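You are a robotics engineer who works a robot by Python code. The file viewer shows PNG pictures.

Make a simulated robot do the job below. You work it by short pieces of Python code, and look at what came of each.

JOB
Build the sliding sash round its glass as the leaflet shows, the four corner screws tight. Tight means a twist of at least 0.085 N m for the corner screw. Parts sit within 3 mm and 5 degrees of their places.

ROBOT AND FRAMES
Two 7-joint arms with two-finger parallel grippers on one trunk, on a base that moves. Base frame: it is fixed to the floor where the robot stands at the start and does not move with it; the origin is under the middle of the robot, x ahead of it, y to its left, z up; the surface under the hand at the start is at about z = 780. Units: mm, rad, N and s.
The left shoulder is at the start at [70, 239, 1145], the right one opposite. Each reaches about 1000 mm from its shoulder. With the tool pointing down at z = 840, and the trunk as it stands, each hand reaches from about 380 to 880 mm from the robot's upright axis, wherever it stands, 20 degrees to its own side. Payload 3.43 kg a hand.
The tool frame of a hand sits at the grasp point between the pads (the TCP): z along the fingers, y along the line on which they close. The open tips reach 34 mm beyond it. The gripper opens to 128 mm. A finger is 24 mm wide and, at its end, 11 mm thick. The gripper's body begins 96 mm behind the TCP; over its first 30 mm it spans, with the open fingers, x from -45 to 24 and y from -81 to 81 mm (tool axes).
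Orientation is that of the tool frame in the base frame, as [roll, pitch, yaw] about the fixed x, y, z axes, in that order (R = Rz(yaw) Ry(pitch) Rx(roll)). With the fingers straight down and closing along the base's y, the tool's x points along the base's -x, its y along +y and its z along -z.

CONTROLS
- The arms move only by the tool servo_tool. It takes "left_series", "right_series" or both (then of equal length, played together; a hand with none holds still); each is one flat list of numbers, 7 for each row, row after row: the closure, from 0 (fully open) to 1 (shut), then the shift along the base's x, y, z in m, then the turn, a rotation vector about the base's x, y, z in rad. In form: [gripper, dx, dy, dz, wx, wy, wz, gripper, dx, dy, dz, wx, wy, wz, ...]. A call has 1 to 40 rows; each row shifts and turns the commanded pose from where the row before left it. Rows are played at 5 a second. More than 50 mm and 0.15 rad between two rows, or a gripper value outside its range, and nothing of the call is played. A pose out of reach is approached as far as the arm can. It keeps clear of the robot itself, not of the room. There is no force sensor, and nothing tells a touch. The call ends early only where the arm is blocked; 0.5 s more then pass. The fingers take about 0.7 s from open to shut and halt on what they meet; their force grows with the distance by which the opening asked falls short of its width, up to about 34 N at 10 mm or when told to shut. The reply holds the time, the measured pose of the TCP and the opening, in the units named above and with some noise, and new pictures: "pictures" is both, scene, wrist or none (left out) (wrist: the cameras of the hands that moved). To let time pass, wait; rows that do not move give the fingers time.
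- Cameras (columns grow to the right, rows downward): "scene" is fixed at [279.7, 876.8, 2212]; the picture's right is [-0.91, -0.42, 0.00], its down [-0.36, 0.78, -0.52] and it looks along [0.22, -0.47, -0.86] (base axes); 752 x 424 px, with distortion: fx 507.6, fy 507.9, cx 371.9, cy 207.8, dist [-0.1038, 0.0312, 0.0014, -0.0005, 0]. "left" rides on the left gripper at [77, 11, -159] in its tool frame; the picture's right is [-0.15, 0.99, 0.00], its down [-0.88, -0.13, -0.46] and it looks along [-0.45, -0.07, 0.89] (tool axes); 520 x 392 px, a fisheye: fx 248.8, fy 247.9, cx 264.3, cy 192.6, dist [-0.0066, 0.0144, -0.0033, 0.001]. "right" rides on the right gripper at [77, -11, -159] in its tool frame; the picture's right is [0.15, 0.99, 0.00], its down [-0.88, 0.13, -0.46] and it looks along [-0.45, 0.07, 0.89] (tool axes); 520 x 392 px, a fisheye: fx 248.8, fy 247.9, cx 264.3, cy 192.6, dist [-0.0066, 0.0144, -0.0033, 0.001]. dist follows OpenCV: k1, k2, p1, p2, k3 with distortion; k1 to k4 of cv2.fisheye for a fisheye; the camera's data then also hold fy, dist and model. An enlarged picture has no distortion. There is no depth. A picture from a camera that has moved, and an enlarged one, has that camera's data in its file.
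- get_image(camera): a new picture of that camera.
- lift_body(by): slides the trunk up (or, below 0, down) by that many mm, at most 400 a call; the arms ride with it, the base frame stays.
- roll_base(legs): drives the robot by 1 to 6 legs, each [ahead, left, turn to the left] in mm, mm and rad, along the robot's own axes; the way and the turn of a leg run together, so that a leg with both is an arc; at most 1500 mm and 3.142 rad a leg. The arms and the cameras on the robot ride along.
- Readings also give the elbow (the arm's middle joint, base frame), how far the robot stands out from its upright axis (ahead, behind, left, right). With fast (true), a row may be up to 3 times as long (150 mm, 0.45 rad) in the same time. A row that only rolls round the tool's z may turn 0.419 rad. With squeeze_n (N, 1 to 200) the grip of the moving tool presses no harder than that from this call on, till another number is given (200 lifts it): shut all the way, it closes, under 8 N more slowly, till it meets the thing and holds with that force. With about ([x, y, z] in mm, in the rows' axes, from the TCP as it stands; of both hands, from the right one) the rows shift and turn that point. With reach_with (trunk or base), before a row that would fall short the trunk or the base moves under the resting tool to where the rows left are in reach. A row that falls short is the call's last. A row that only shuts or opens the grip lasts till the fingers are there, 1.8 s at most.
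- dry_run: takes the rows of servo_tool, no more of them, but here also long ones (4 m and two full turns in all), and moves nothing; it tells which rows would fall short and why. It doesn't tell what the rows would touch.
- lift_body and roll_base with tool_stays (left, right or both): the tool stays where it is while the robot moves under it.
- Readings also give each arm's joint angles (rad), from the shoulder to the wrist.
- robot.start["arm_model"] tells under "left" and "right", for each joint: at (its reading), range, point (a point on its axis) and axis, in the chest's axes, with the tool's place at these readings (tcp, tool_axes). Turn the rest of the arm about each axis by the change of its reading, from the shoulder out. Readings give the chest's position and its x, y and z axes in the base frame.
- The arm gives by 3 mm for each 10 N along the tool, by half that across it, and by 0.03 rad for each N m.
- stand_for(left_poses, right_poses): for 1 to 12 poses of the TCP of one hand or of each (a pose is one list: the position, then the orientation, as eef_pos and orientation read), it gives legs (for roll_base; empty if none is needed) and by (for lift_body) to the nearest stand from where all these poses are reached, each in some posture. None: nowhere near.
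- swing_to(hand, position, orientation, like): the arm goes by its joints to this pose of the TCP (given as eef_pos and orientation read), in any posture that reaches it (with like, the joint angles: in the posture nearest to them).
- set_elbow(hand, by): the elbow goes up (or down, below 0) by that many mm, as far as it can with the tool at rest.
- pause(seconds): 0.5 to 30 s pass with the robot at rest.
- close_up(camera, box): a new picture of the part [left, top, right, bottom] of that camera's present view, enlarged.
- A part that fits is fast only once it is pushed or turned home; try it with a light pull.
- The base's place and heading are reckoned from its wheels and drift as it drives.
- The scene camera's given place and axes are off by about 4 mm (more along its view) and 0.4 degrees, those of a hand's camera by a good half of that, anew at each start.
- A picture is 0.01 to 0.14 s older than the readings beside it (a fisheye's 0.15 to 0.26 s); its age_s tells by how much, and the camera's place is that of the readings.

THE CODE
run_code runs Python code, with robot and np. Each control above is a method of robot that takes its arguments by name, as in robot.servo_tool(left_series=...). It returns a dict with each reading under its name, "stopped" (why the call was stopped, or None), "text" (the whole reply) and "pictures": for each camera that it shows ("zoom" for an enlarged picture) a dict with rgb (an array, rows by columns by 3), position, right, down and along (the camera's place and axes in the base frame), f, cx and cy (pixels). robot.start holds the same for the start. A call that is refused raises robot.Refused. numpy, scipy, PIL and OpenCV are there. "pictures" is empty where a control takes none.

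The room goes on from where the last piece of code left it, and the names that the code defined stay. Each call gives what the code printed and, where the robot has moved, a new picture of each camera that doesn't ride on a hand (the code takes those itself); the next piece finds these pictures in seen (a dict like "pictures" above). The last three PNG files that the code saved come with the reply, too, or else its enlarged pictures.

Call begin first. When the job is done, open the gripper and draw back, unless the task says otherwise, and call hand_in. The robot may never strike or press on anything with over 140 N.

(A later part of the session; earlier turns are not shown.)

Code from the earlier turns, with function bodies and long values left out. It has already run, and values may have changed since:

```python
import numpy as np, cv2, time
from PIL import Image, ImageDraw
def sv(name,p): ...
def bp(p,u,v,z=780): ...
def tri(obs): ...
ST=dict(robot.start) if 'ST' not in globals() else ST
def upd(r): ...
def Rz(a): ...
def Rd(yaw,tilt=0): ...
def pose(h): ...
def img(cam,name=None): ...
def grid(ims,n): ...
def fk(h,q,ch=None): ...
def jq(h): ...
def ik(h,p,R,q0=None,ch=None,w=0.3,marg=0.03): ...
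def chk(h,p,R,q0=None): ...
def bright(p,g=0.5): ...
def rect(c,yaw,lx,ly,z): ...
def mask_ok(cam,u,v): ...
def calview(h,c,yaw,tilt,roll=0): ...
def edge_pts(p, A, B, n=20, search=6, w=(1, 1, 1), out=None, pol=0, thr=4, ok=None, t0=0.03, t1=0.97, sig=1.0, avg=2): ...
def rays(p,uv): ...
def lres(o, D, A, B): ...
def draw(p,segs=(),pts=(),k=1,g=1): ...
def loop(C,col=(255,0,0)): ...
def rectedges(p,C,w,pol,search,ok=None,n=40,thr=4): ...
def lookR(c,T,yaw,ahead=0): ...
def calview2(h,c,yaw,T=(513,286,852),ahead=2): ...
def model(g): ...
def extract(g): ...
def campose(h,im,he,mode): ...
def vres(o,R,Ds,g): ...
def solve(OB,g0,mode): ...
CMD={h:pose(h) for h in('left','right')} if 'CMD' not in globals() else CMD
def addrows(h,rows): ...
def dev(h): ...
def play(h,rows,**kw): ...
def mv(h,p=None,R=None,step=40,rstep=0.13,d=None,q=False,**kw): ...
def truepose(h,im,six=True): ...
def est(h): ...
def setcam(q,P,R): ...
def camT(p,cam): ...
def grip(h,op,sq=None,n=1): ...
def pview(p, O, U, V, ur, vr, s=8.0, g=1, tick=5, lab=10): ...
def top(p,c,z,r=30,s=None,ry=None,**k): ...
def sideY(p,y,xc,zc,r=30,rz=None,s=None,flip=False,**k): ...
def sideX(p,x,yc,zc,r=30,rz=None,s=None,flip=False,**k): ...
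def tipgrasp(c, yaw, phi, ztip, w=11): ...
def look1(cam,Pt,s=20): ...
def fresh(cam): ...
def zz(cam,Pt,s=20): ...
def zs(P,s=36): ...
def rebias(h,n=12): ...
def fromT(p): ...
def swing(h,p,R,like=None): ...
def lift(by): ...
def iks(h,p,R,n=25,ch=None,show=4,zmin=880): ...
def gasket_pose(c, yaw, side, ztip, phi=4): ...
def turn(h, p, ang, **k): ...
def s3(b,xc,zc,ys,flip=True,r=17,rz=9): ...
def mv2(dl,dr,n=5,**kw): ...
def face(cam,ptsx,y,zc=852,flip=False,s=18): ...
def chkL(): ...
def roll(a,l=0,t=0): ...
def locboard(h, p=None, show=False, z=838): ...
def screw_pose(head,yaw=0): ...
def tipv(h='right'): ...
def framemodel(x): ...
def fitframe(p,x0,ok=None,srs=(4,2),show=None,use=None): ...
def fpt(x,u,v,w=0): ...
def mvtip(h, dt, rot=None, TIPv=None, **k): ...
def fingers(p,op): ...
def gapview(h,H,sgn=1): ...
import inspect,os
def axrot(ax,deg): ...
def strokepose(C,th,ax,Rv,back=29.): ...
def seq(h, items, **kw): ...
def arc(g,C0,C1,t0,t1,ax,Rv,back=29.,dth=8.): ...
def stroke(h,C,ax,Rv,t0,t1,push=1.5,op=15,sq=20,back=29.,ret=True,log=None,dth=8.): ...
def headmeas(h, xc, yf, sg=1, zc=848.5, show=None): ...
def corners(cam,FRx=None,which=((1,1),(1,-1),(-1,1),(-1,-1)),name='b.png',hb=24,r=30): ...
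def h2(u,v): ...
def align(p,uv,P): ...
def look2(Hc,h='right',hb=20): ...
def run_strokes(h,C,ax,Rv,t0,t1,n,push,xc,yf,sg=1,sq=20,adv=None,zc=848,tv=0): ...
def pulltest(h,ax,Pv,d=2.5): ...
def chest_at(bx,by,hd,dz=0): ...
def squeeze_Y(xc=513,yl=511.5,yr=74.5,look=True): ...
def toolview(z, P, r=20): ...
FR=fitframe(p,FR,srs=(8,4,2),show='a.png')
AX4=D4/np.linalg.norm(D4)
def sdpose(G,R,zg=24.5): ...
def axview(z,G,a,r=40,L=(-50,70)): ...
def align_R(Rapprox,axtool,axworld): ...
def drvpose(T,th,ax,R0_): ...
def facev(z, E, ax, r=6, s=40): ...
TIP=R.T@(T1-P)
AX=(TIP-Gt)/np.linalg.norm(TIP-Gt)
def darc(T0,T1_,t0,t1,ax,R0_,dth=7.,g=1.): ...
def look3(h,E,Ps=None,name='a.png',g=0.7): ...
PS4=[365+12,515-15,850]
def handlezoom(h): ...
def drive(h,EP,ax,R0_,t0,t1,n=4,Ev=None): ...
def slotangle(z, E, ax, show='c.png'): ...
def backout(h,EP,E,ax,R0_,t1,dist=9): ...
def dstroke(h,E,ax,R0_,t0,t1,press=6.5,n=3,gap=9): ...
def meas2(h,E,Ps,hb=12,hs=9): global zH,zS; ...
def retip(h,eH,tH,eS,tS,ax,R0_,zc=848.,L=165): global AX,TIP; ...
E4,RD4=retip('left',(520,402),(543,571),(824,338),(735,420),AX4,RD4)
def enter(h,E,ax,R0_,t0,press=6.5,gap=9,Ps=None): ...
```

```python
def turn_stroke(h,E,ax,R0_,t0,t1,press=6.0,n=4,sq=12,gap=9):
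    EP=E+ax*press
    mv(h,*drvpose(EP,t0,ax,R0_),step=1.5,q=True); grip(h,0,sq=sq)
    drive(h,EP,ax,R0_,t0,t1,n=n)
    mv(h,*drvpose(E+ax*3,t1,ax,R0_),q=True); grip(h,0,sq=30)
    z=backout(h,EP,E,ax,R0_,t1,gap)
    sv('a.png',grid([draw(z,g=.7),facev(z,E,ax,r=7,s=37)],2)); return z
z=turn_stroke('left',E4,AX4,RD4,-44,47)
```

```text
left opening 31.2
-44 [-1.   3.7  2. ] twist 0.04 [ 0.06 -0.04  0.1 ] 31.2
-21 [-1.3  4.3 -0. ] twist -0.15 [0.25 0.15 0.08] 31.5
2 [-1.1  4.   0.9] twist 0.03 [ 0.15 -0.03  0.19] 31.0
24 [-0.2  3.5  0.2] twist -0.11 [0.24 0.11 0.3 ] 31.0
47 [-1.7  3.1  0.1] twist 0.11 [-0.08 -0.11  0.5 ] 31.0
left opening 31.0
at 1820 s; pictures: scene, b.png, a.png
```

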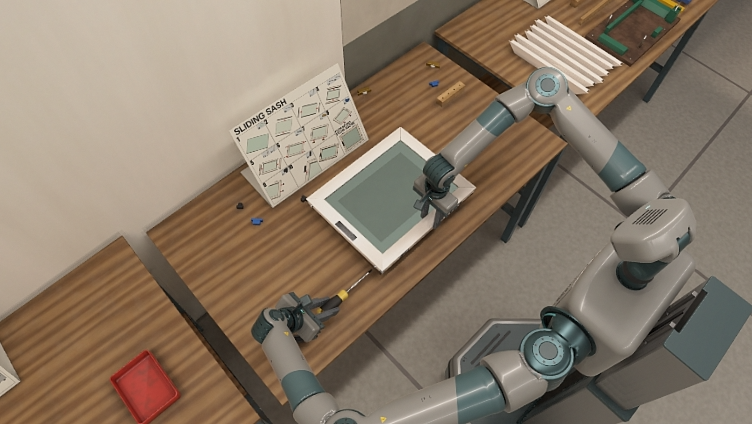

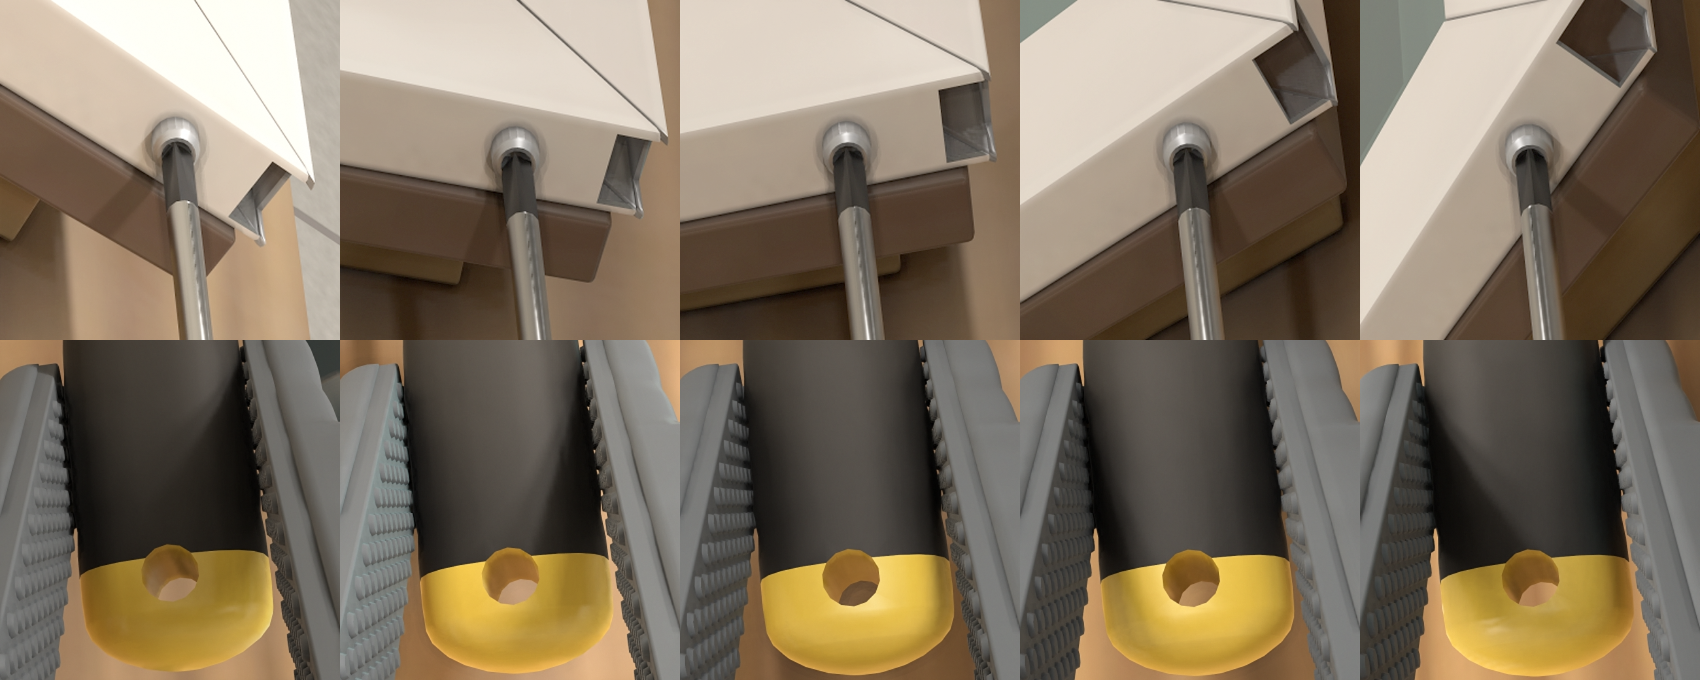

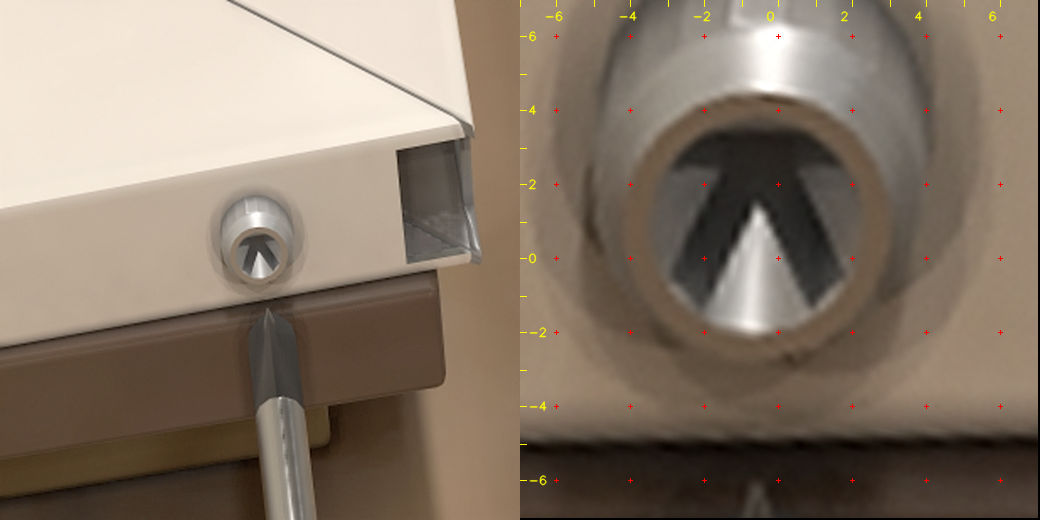

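```python
enter('left',E4,AX4,RD4,-44,Ps=PS4); os.rename('a.png','c.png')
z=turn_stroke('left',E4,AX4,RD4,-44,16,n=3)
```

```text
tip [365.9 501.9 848.8] dev [-0.4  0.2  1.4] [-0.21 -0.26 -0.04]
left opening 31.6
-44 [-2.1  4.   1.7] twist 0.09 [-0.11 -0.09  0.31] 31.6
-24 [-1.1  2.6  0.6] twist -0.03 [0.06 0.03 0.01] 31.6
-4 [-1.3  1.9  1.6] twist -0.71 [-0.05  0.71  0.24] 31.6
16 [-1.1  0.5  1.4] twist -0.59 [-0.07  0.59 -0.14] 33.6
left opening 33.5
at 1839 s; pictures: scene, c.png, b.png, a.png
```

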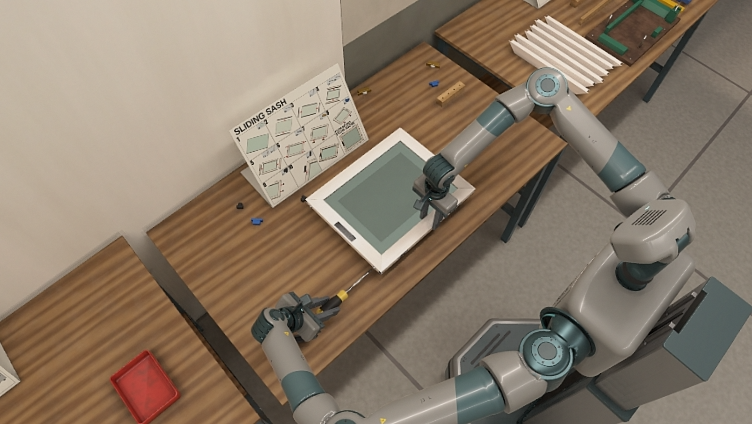

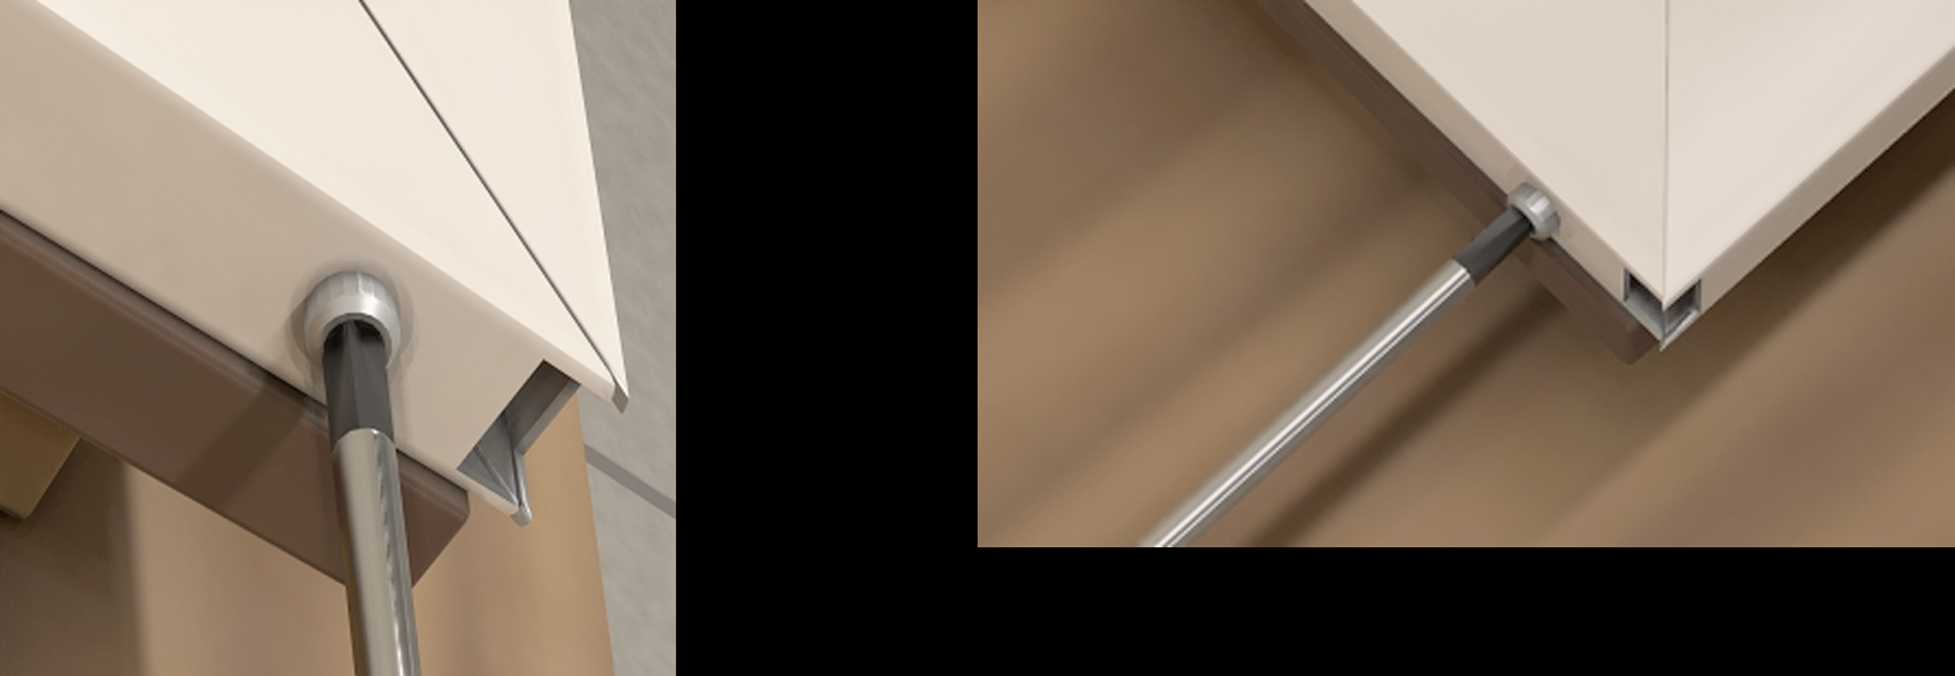

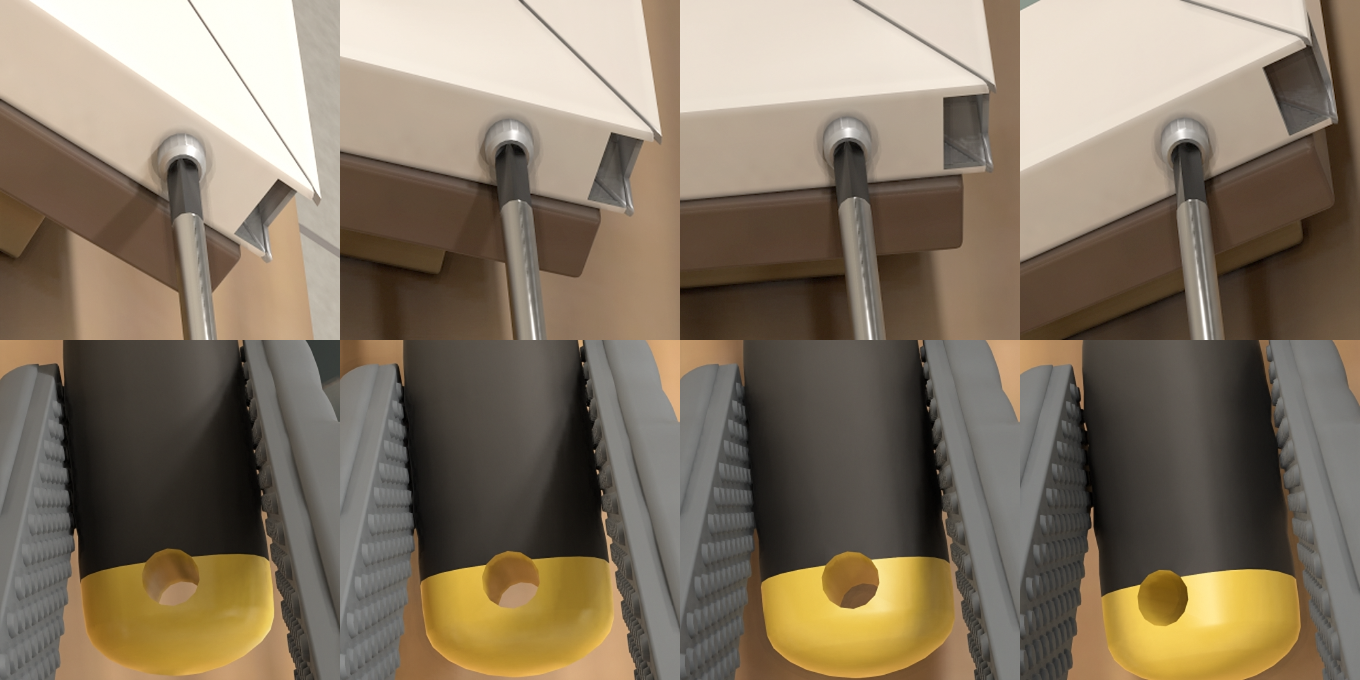

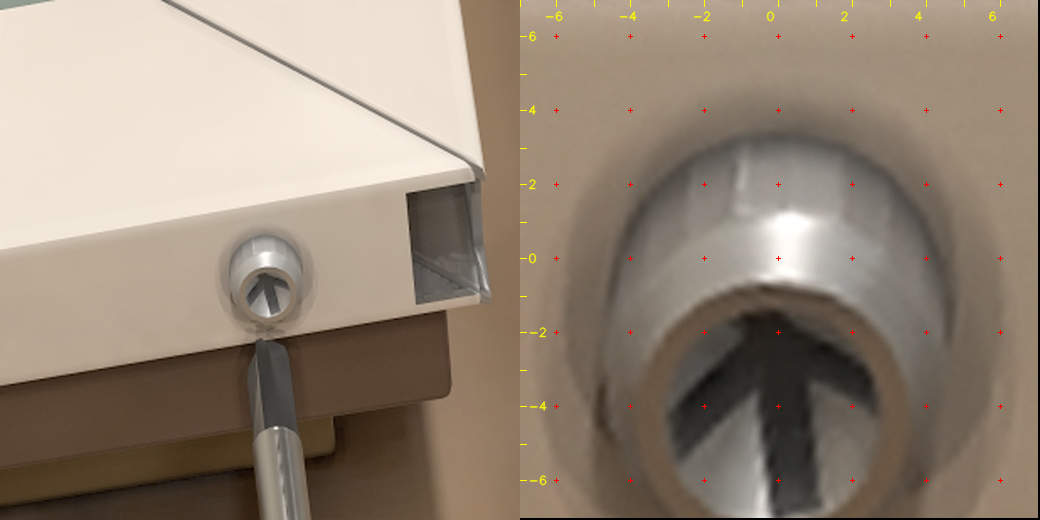

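```python
mv('left',d=[0,25,0]); mv('left',d=[0,10,100])
print(dev('right')); grip('right',58); mv('right',d=[0,0,50]); 
mv('right',[380,240,1040],Rd(-40)); mv('right',[330,260,1080],Rd(0))
roll(225,60)
for h in CMD: CMD[h]=pose(h)
print(CMD['left'][0],CMD['right'][0])
mv('right',[540,280,1080],Rd(0)); robot.pause(seconds=0.6)
p=img('right'); FR=fitframe(p,FR,srs=(8,4,2))
corners('right')
```

```text
left cmd [364.9 718.8 865. ] dev [ 0.  -0.8  1. ] [-0.42  0.02  0.14] op 33.5
left cmd [364.9 728.8 965. ] dev [-1.   0.6 -0.1] [-0.13 -0.03  0.07] op 33.5
(array([-0.237,  1.234,  0.7  ]), array([0.343, 0.094, 0.134]))
right opening 57.6
right cmd [360.4 280.  938. ] dev [-0.3 -1.1  0.2] [ 0.   -0.21  0.19] op 57.6
right cmd [ 380.  240. 1040.] dev [ 0.2 -0.1  3.1] [ 0.31 -0.04 -0.2 ] op 57.6
right cmd [ 330.  260. 1080.] dev [-0.8  0.7  1.6] [ 0.09 -0.11 -0.03] op 57.6
left dev [-2.52 -3.28  0.2 ] [-0.42 -0.03  0.07]
right dev [-0.5  -1.44  2.6 ] [ 0.15  0.   -0.15]
base [ 21.3 307.    0. ] 0.57
[581.372 790.639 965.2  ] [ 549.462  323.594 1082.6  ]
right cmd [ 540.  280. 1080.] dev [-0.4  0.6 -0.1] [ 0.15 -0.   -0.03] op 57.6
frame [508.56 300.81   1.04 858.24] [(1, 0, 14), (1, 1, 25), (1, 2, 12), (1, 3, 21)] 0.24
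at 1851 s; pictures: scene, b.png
```

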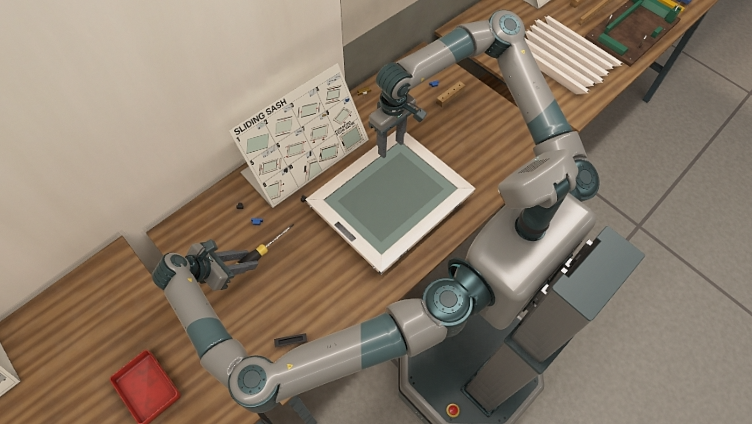

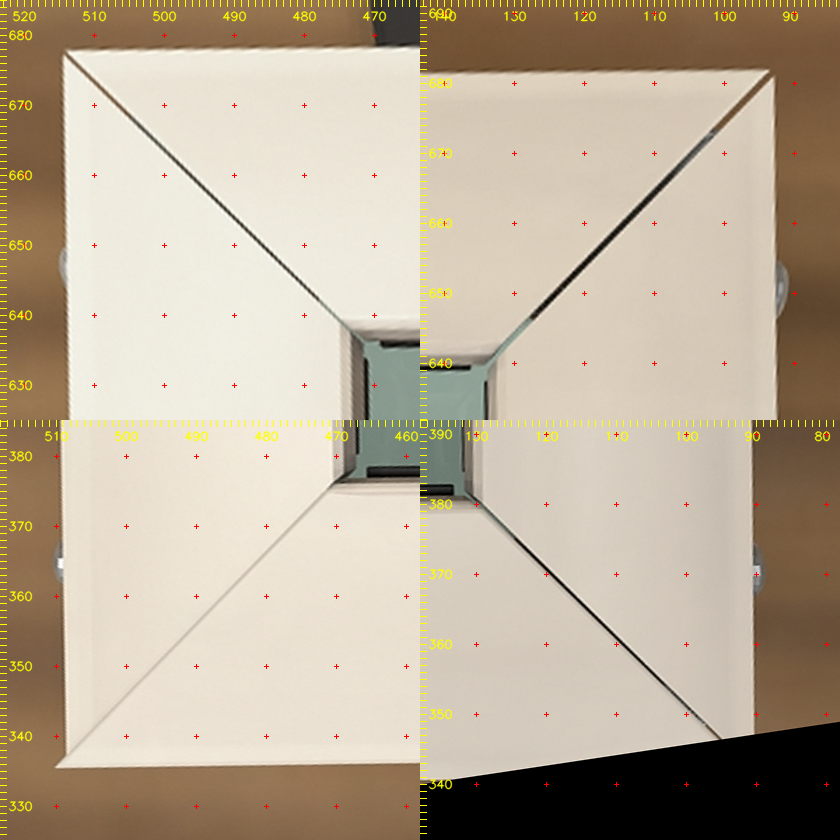

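```python
RH=Rd(-89.35); grip('right',56)
mv('right',[640,290,980],Rd(-50)); mv('right',[659.7,290,930],RH); mv('right',[659.7,290,898],RH); robot.pause(seconds=0.6)
z=zz('right',[659.7,300,857],50)
sv('a.png',top(z,[660,300],857,r=40,s=9,tick=1)); print(est('right')[0],z['position'],jq('right'))
```

```text
right opening 56.7
right cmd [640. 290. 980.] dev [-0.  -0.3 -1.1] [-0.26  0.05  0.12] op 56.7
right cmd [659.7 290.  930. ] dev [-0.1  0.5 -1.2] [ 0.11 -0.03  0.11] op 56.7
right cmd [659.7 290.  898. ] dev [ 0.8 -1.  -0.2] [ 0.11 -0.03  0.11] op 56.7
[660.184 289.402 897.876] [ 648.664  366.709 1054.382] [ 1.812  0.243 -1.972  1.518 -1.306  1.246 -0.387]
at 1857 s; pictures: scene, a.png
```

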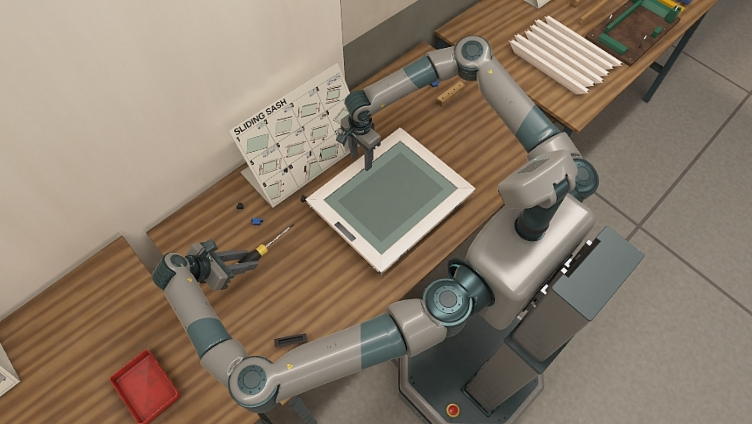

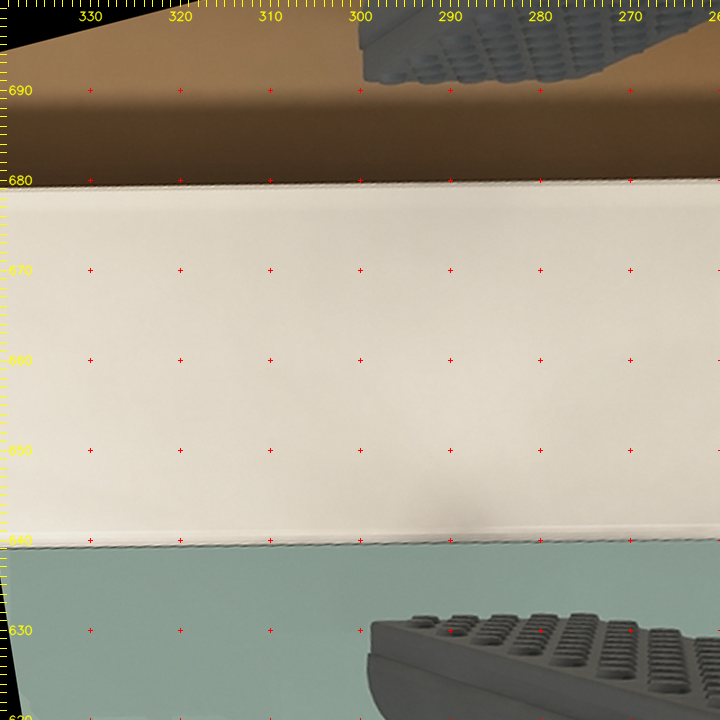

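```python
mv('right',[658.7,290,888.3],RH); grip('right',0,sq=20); print(dev('right'))
AX3=Rz(0.7)@np.array([0,-1.,0]); RD3=align_R(Rd(90.7,-40.5),AX,AX3); E3=np.array([650.,516.5,848.])
q=jq('left')
for th in(0,25,47,0,-25,-45): print(th,end=' '); q=chk('left',*drvpose(E3,th,AX3,RD3),q)
p,R=drvpose(E3+[0,22,0],0,AX3,RD3); mv('left',p+[0,0,40],R); mv('left',p,R); mv('left',d=[0,-8,0]); robot.pause(seconds=0.6)
S0=img('scene'); PS3=[648+12,520-15,850]
meas2('left',E3,PS3,hb=14)
```

```text
right cmd [658.7 290.  888.3] dev [ 1.3 -0.9 -0.8] [ 0.11 -0.03  0.11] op 56.7
right opening 39.5
(array([ 1.001, -0.627, -1.1  ]), array([-0.003,  0.263, -0.009]))
0 [ 1.414  1.062 -1.609  1.337 -0.87   1.24  -1.48 ] err 0.0 elbow [ 318.  909. 1106.] wrist [ 645.  853. 1042.]
25 [ 1.31   1.241 -1.553  1.627 -0.936  0.812 -1.705] err 0.0 elbow [ 247.  945. 1101.] wrist [ 563.  852. 1024.]
47 [ 1.083  1.336 -1.432  1.769 -0.796  0.446 -2.147] err 0.0 elbow [ 201.  959. 1087.] wrist [503. 851. 980.]
0 [ 1.432  1.061 -1.638  1.337 -0.856  1.232 -1.488] err 0.0 elbow [ 319.  909. 1109.] wrist [ 645.  853. 1042.]
-25 [ 1.438  0.818 -1.696  0.897 -0.745  1.67  -1.372] err 0.0 elbow [ 398.  843. 1099.] wrist [ 727.  854. 1024.]
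-45 [ 1.513  0.507 -2.536  0.41  -0.046  1.977 -1.503] err 9.7 elbow [ 467.  744. 1096.] wrist [771. 852. 992.]
left cmd [648.  718.  905.5] dev [ 1.4  1.1 -1.5] [ 0.27  0.03 -0.05] op 33.5
left cmd [648.  718.  865.5] dev [ 1.4 -0.1 -1.1] [ 0.21 -0.02 -0.  ] op 33.5
left cmd [648.  710.  865.5] dev [ 2.6  0.5 -2.5] [0.27 0.03 0.07] op 33.5
model tip [652.8 531.1 844.6]
at 1862 s; pictures: scene, a.png, b.png
```

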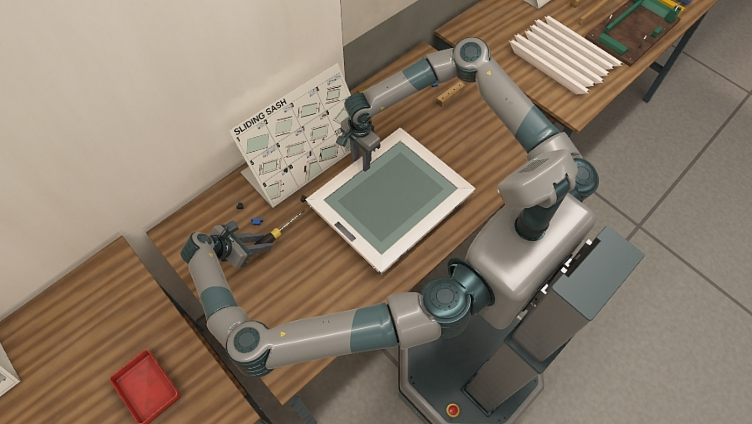

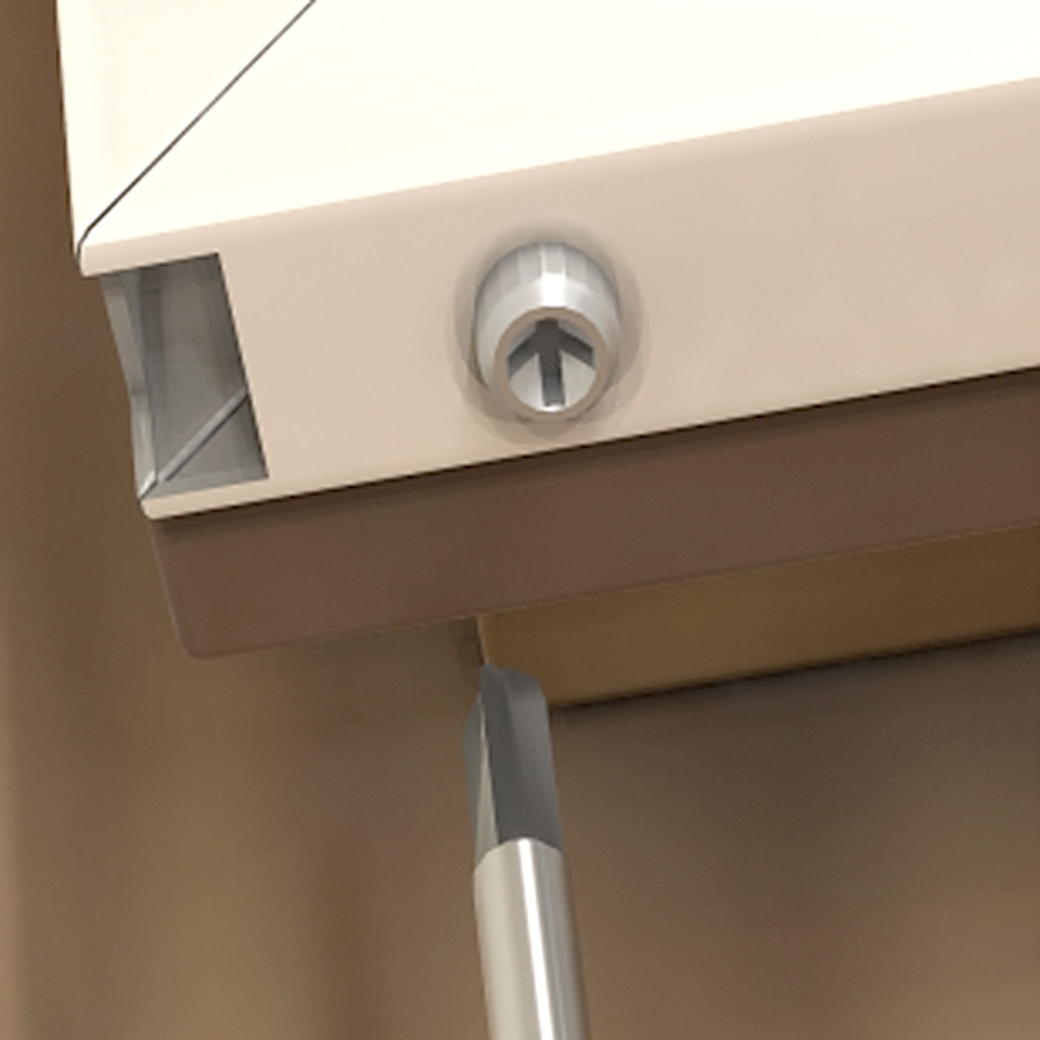

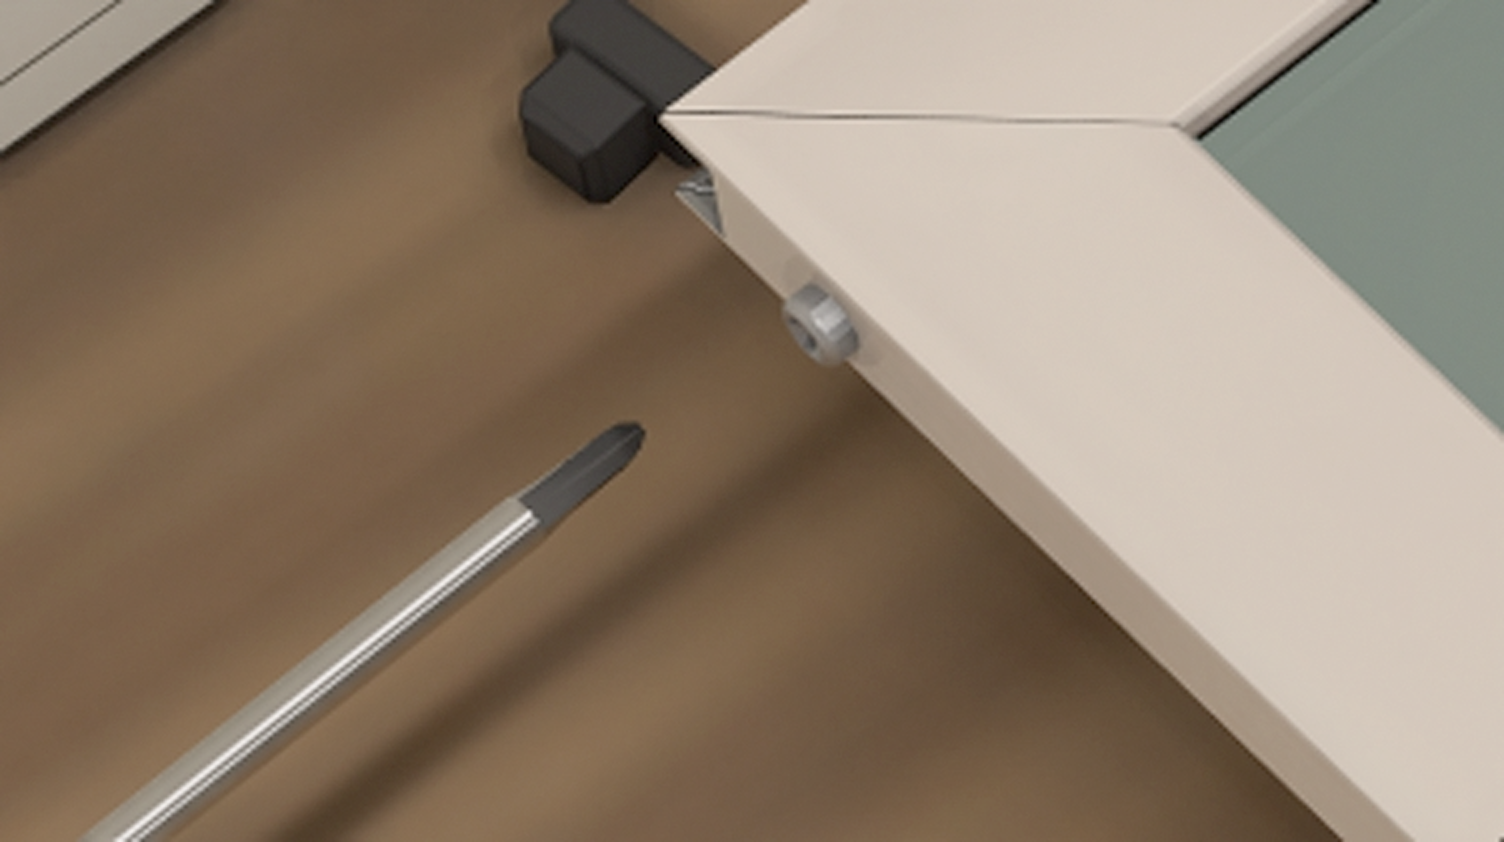

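```python
E3,RD3=retip('left',(551,364),(500,680),(803,330),(638,430),AX3,RD3); print(E3)
enter('left',E3,AX3,RD3,30,Ps=PS3);
```

```text
head [648.6 517.5 848. ] head-tip [ -5.  -19.5   3.8] [0.35, 0.35] TIP change [-4.8 -0.9 -3.6]
[645.798 516.944 851.35 ]
tip [648.1 516.3 851.5] dev [2.1 2.9 0.1] [-0.04  0.    0.07]
at 1867 s; pictures: scene, a.png
```

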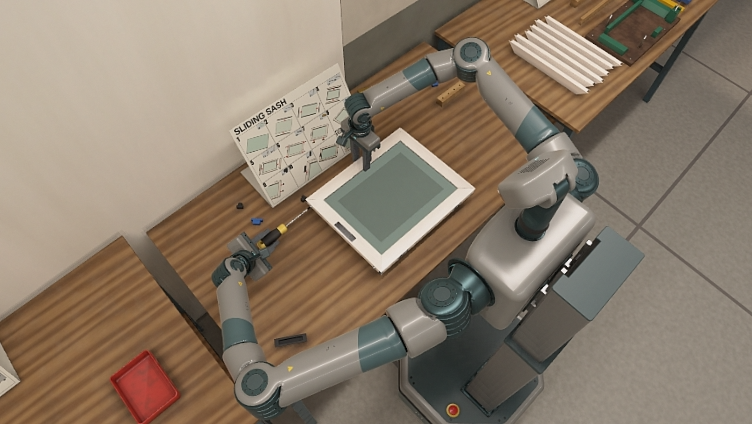

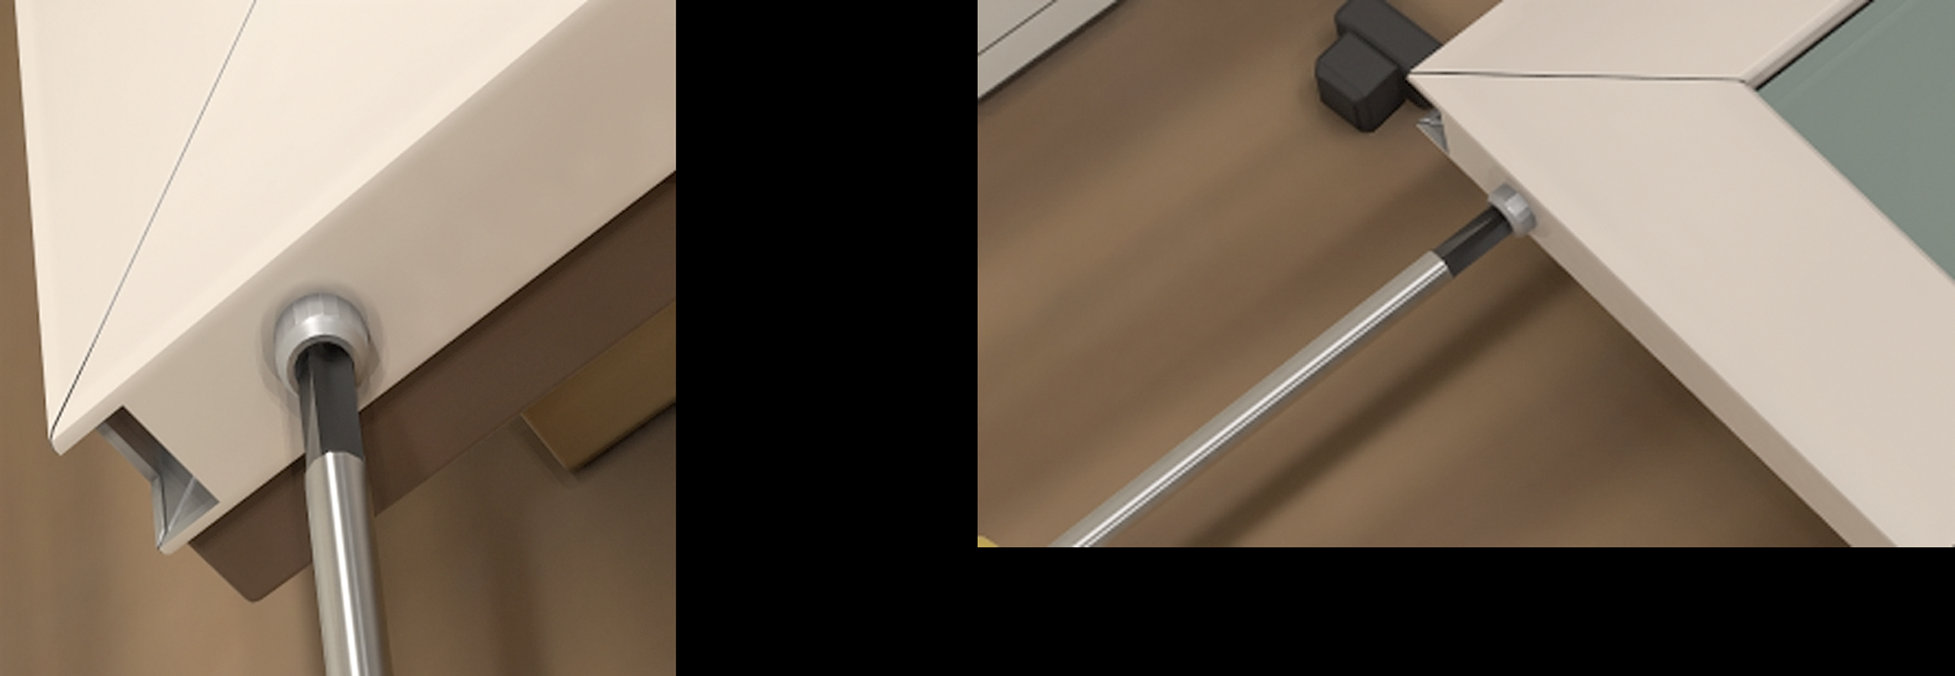

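```python
def shift_tip(dv,R0_,E):
    global TIP,AX
    Gt=TIP-AX*165; TIP=TIP+R0_.T@np.array(dv); return E+np.array(dv)
z=turn_stroke('left',E3,AX3,RD3,30,53,n=1,press=5)
E3=shift_tip([0,-1.5,-1.8],RD3,E3)
os.rename('a.png','c.png')
enter('left',E3,AX3,RD3,-37,Ps=PS3);
```

```text
left opening 33.6
30 [2.2 4.2 0.5] twist -0.10 [0.32 0.11 0.02] 33.6
53 [ 1.6  3.5 -0.8] twist -0.17 [-0.06  0.17  0.45] 33.6
left opening 33.5
tip [647.4 513.3 848.8] dev [2.2 2.1 0.4] [ 0.43 -0.22  0.07]
at 1882 s; pictures: scene, b.png, c.png, a.png
```

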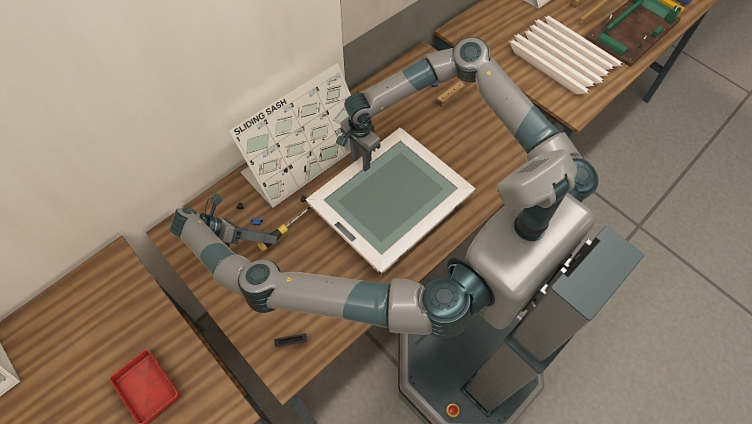

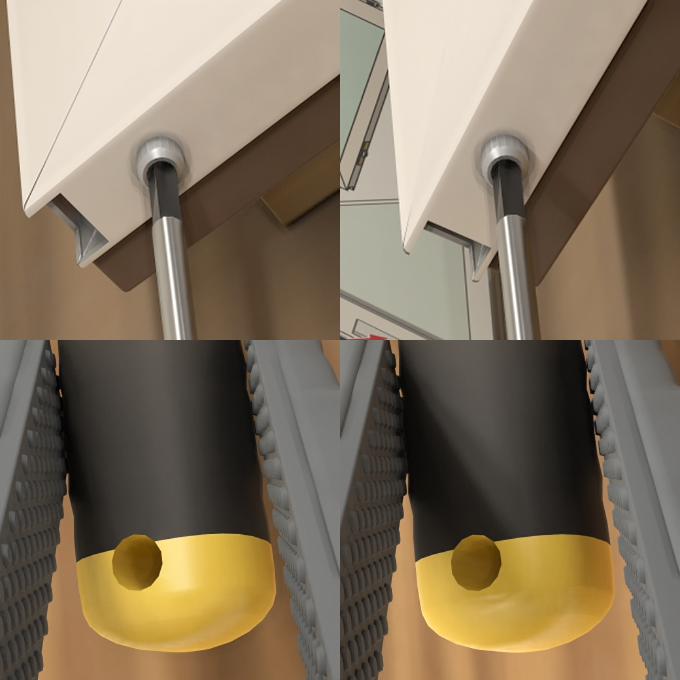

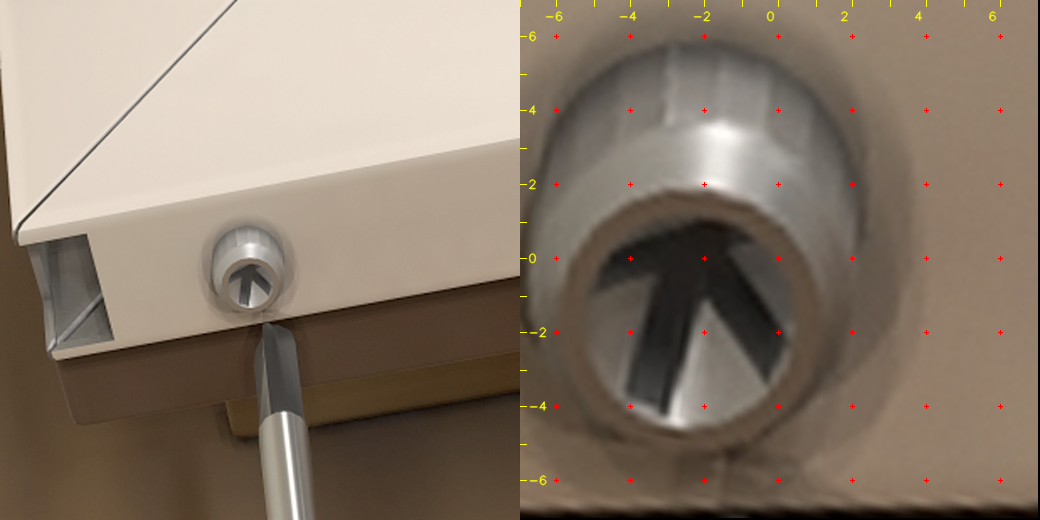

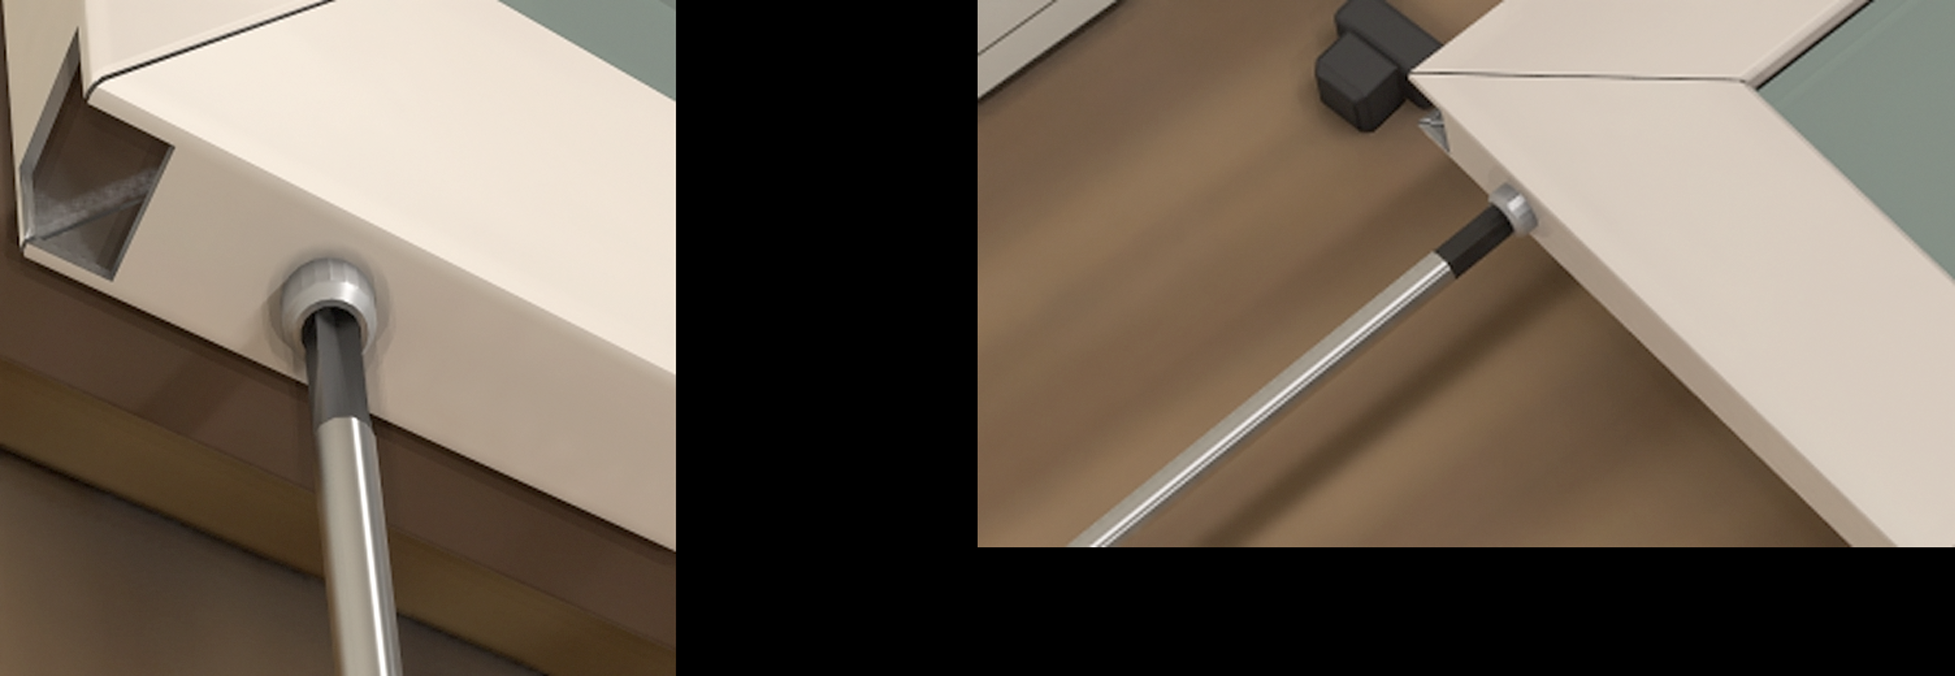

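```python
def holepos(h):
    P,R=est(h); z=zz(h,P+R@(TIP-AX*178),36); return z
def stroke2(h,E,ax,R0_,t0,t1,press=5.0,sq=12,gap=9,dth=11.25):
    EP=E+ax*press
    mv(h,*drvpose(EP,t0,ax,R0_),step=1.5,q=True); grip(h,0,sq=sq); o0=ST[h+'_opening']
    ths=np.linspace(t0,t1,int(np.ceil((t1-t0)/dth))+1); ims=[]; hs=[]; stall=False; out=[]
    def snap():
        ims.append(cv2.resize(draw(zz(h,EP-ax*8,10),g=0.7),(300,300))); hs.append(cv2.resize(holepos(h)['rgb'],(300,300)))
    robot.pause(seconds=0.5); snap(); tw0=dev(h)[1]@ax; nst=0
    for i in range(1,len(ths)):
        seq(h,darc(EP,EP,ths[i-1],ths[i],ax,R0_,dth=4)); upd(robot.pause(seconds=0.5))
        d=dev(h); tw=d[1]@ax; o=ST[h+'_opening']; out.append((round(ths[i]),round(float(tw),2),o,round(float(d[0]@ax),1))); tl=ths[i]
        hit=(tw-min(tw0,0.1)<-0.45) or abs(o-o0)>0.8
        if hit or i%3==0 or i==len(ths)-1: snap()
        if hit:
            nst+=1
            if nst>=2 or abs(o-o0)>0.8: stall=True; break
    print('twist0 %.2f'%tw0,out,'STALL' if stall else '')
    sv('b.png',grid(ims+hs,len(ims)))
    if stall or nst: seq(h,darc(EP,EP,tl,tl-2.5,ax,R0_)); tl-=2.5
    mv(h,*drvpose(E+ax*3,tl,ax,R0_),q=True); grip(h,0,sq=30)
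    z=backout(h,EP,E,ax,R0_,tl,gap)
    sv('a.png',grid([draw(z,g=.7),facev(z,E,ax,r=7,s=37)],2)); return stall
st=stroke2('left',E3,AX3,RD3,-37,53)
```

```text
left opening 33.5
twist0 -0.17 [(-26, -0.08, 33.5, -3.1), (-14, -0.21, 33.5, -2.9), (-3, 0.02, 33.5, -4.0), (8, -0.12, 33.5, -2.3), (19, -0.02, 33.5, -3.0), (30, -0.06, 33.5, -2.1), (42, 0.06, 33.5, -3.4), (53, -0.08, 33.5, -3.2)] 
left opening 33.3
at 1902 s; pictures: scene, b.png, a.png
```

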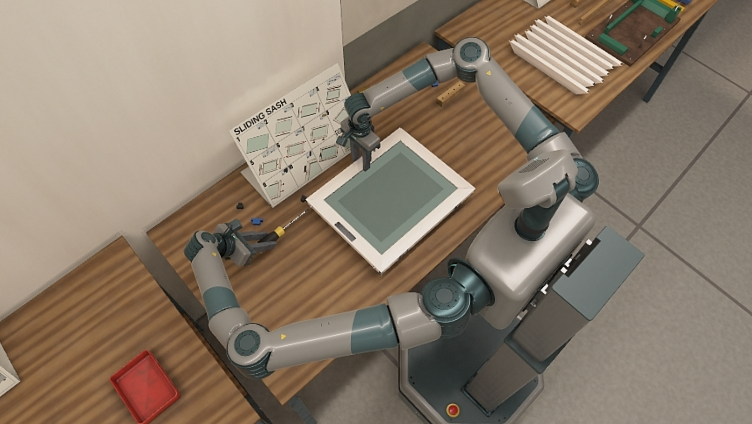

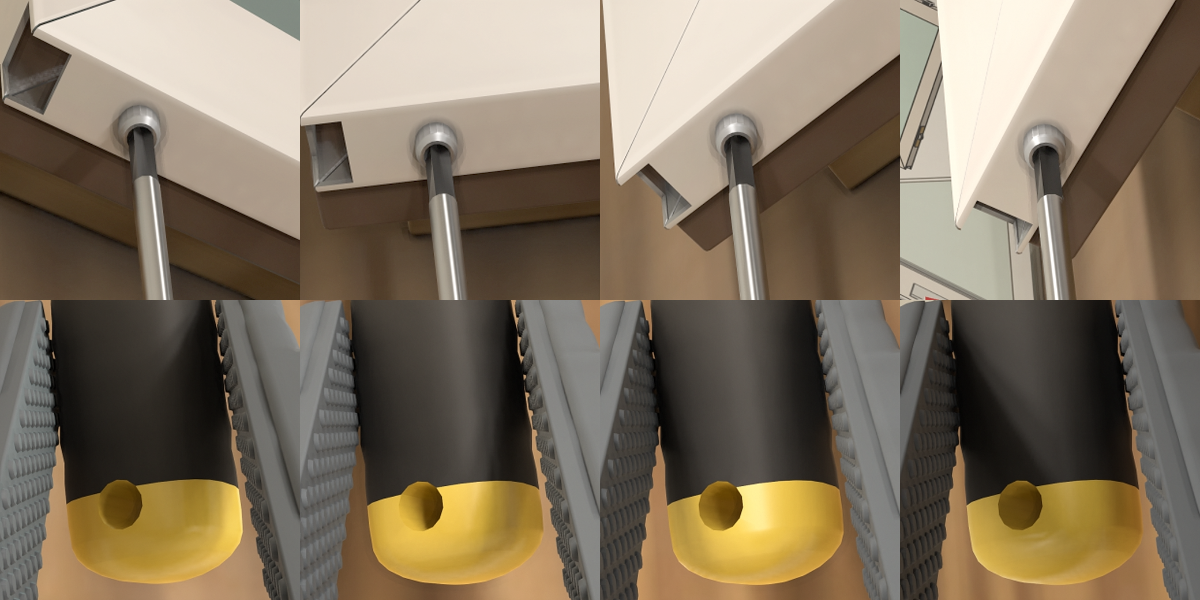

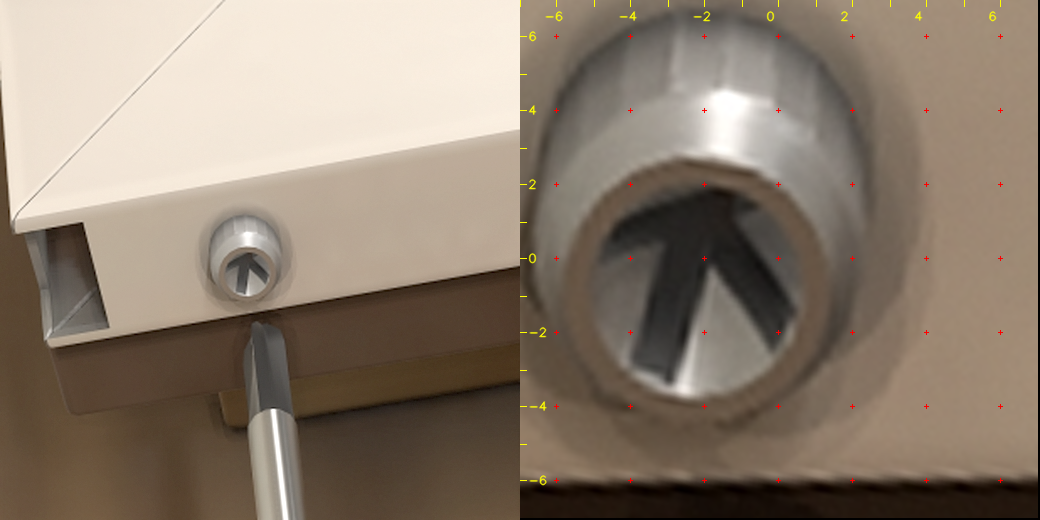

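```python
def strokes(h,E,ax,R0_,t0,t1,n,Ps,press=5.0,adv=0.45):
    rows=[]; faces=[]
    for k in range(n):
        enter(h,E,ax,R0_,t0,Ps=None)
        st=stroke2(h,E,ax,R0_,t0,t1,press=press)
        rows.append(np.array(Image.open('b.png'))); faces.append(np.array(Image.open('a.png')))
        E=E+ax*adv
        if st: break
    sv('b.png',grid(rows,1)); sv('a.png',grid(faces,1)); return E,st
E3=E3+AX3*0.4
E3,st=strokes('left',E3,AX3,RD3,-37,53,2,PS3)
```

```text
tip [647.3 513.1 849.4] dev [ 1.1  2.5 -0.2] [0.02 0.16 0.37]
left opening 33.5
twist0 -0.02 [(-26, -0.06, 33.5, -2.7), (-14, -0.06, 33.5, -4.0), (-3, -0.19, 33.5, -2.3), (8, -0.36, 33.5, -3.3), (19, -0.2, 33.5, -2.1), (30, -0.08, 33.5, -2.7), (42, -0.16, 33.5, -3.4), (53, -0.17, 33.5, -3.4)] 
left opening 33.5
tip [647.6 512.1 850. ] dev [2.2 1.7 0.7] [0.01 0.05 0.2 ]
left opening 33.5
twist0 -0.15 [(-26, -0.3, 33.5, -2.9), (-14, -0.14, 33.5, -3.1), (-3, -0.13, 33.5, -2.3), (8, -0.2, 33.5, -2.0), (19, -0.22, 33.5, -3.2), (30, -0.32, 33.5, -2.0), (42, -0.27, 33.5, -2.3), (53, -0.32, 33.5, -2.9)] 
left opening 33.5
at 1954 s; pictures: scene, b.png, a.png
```

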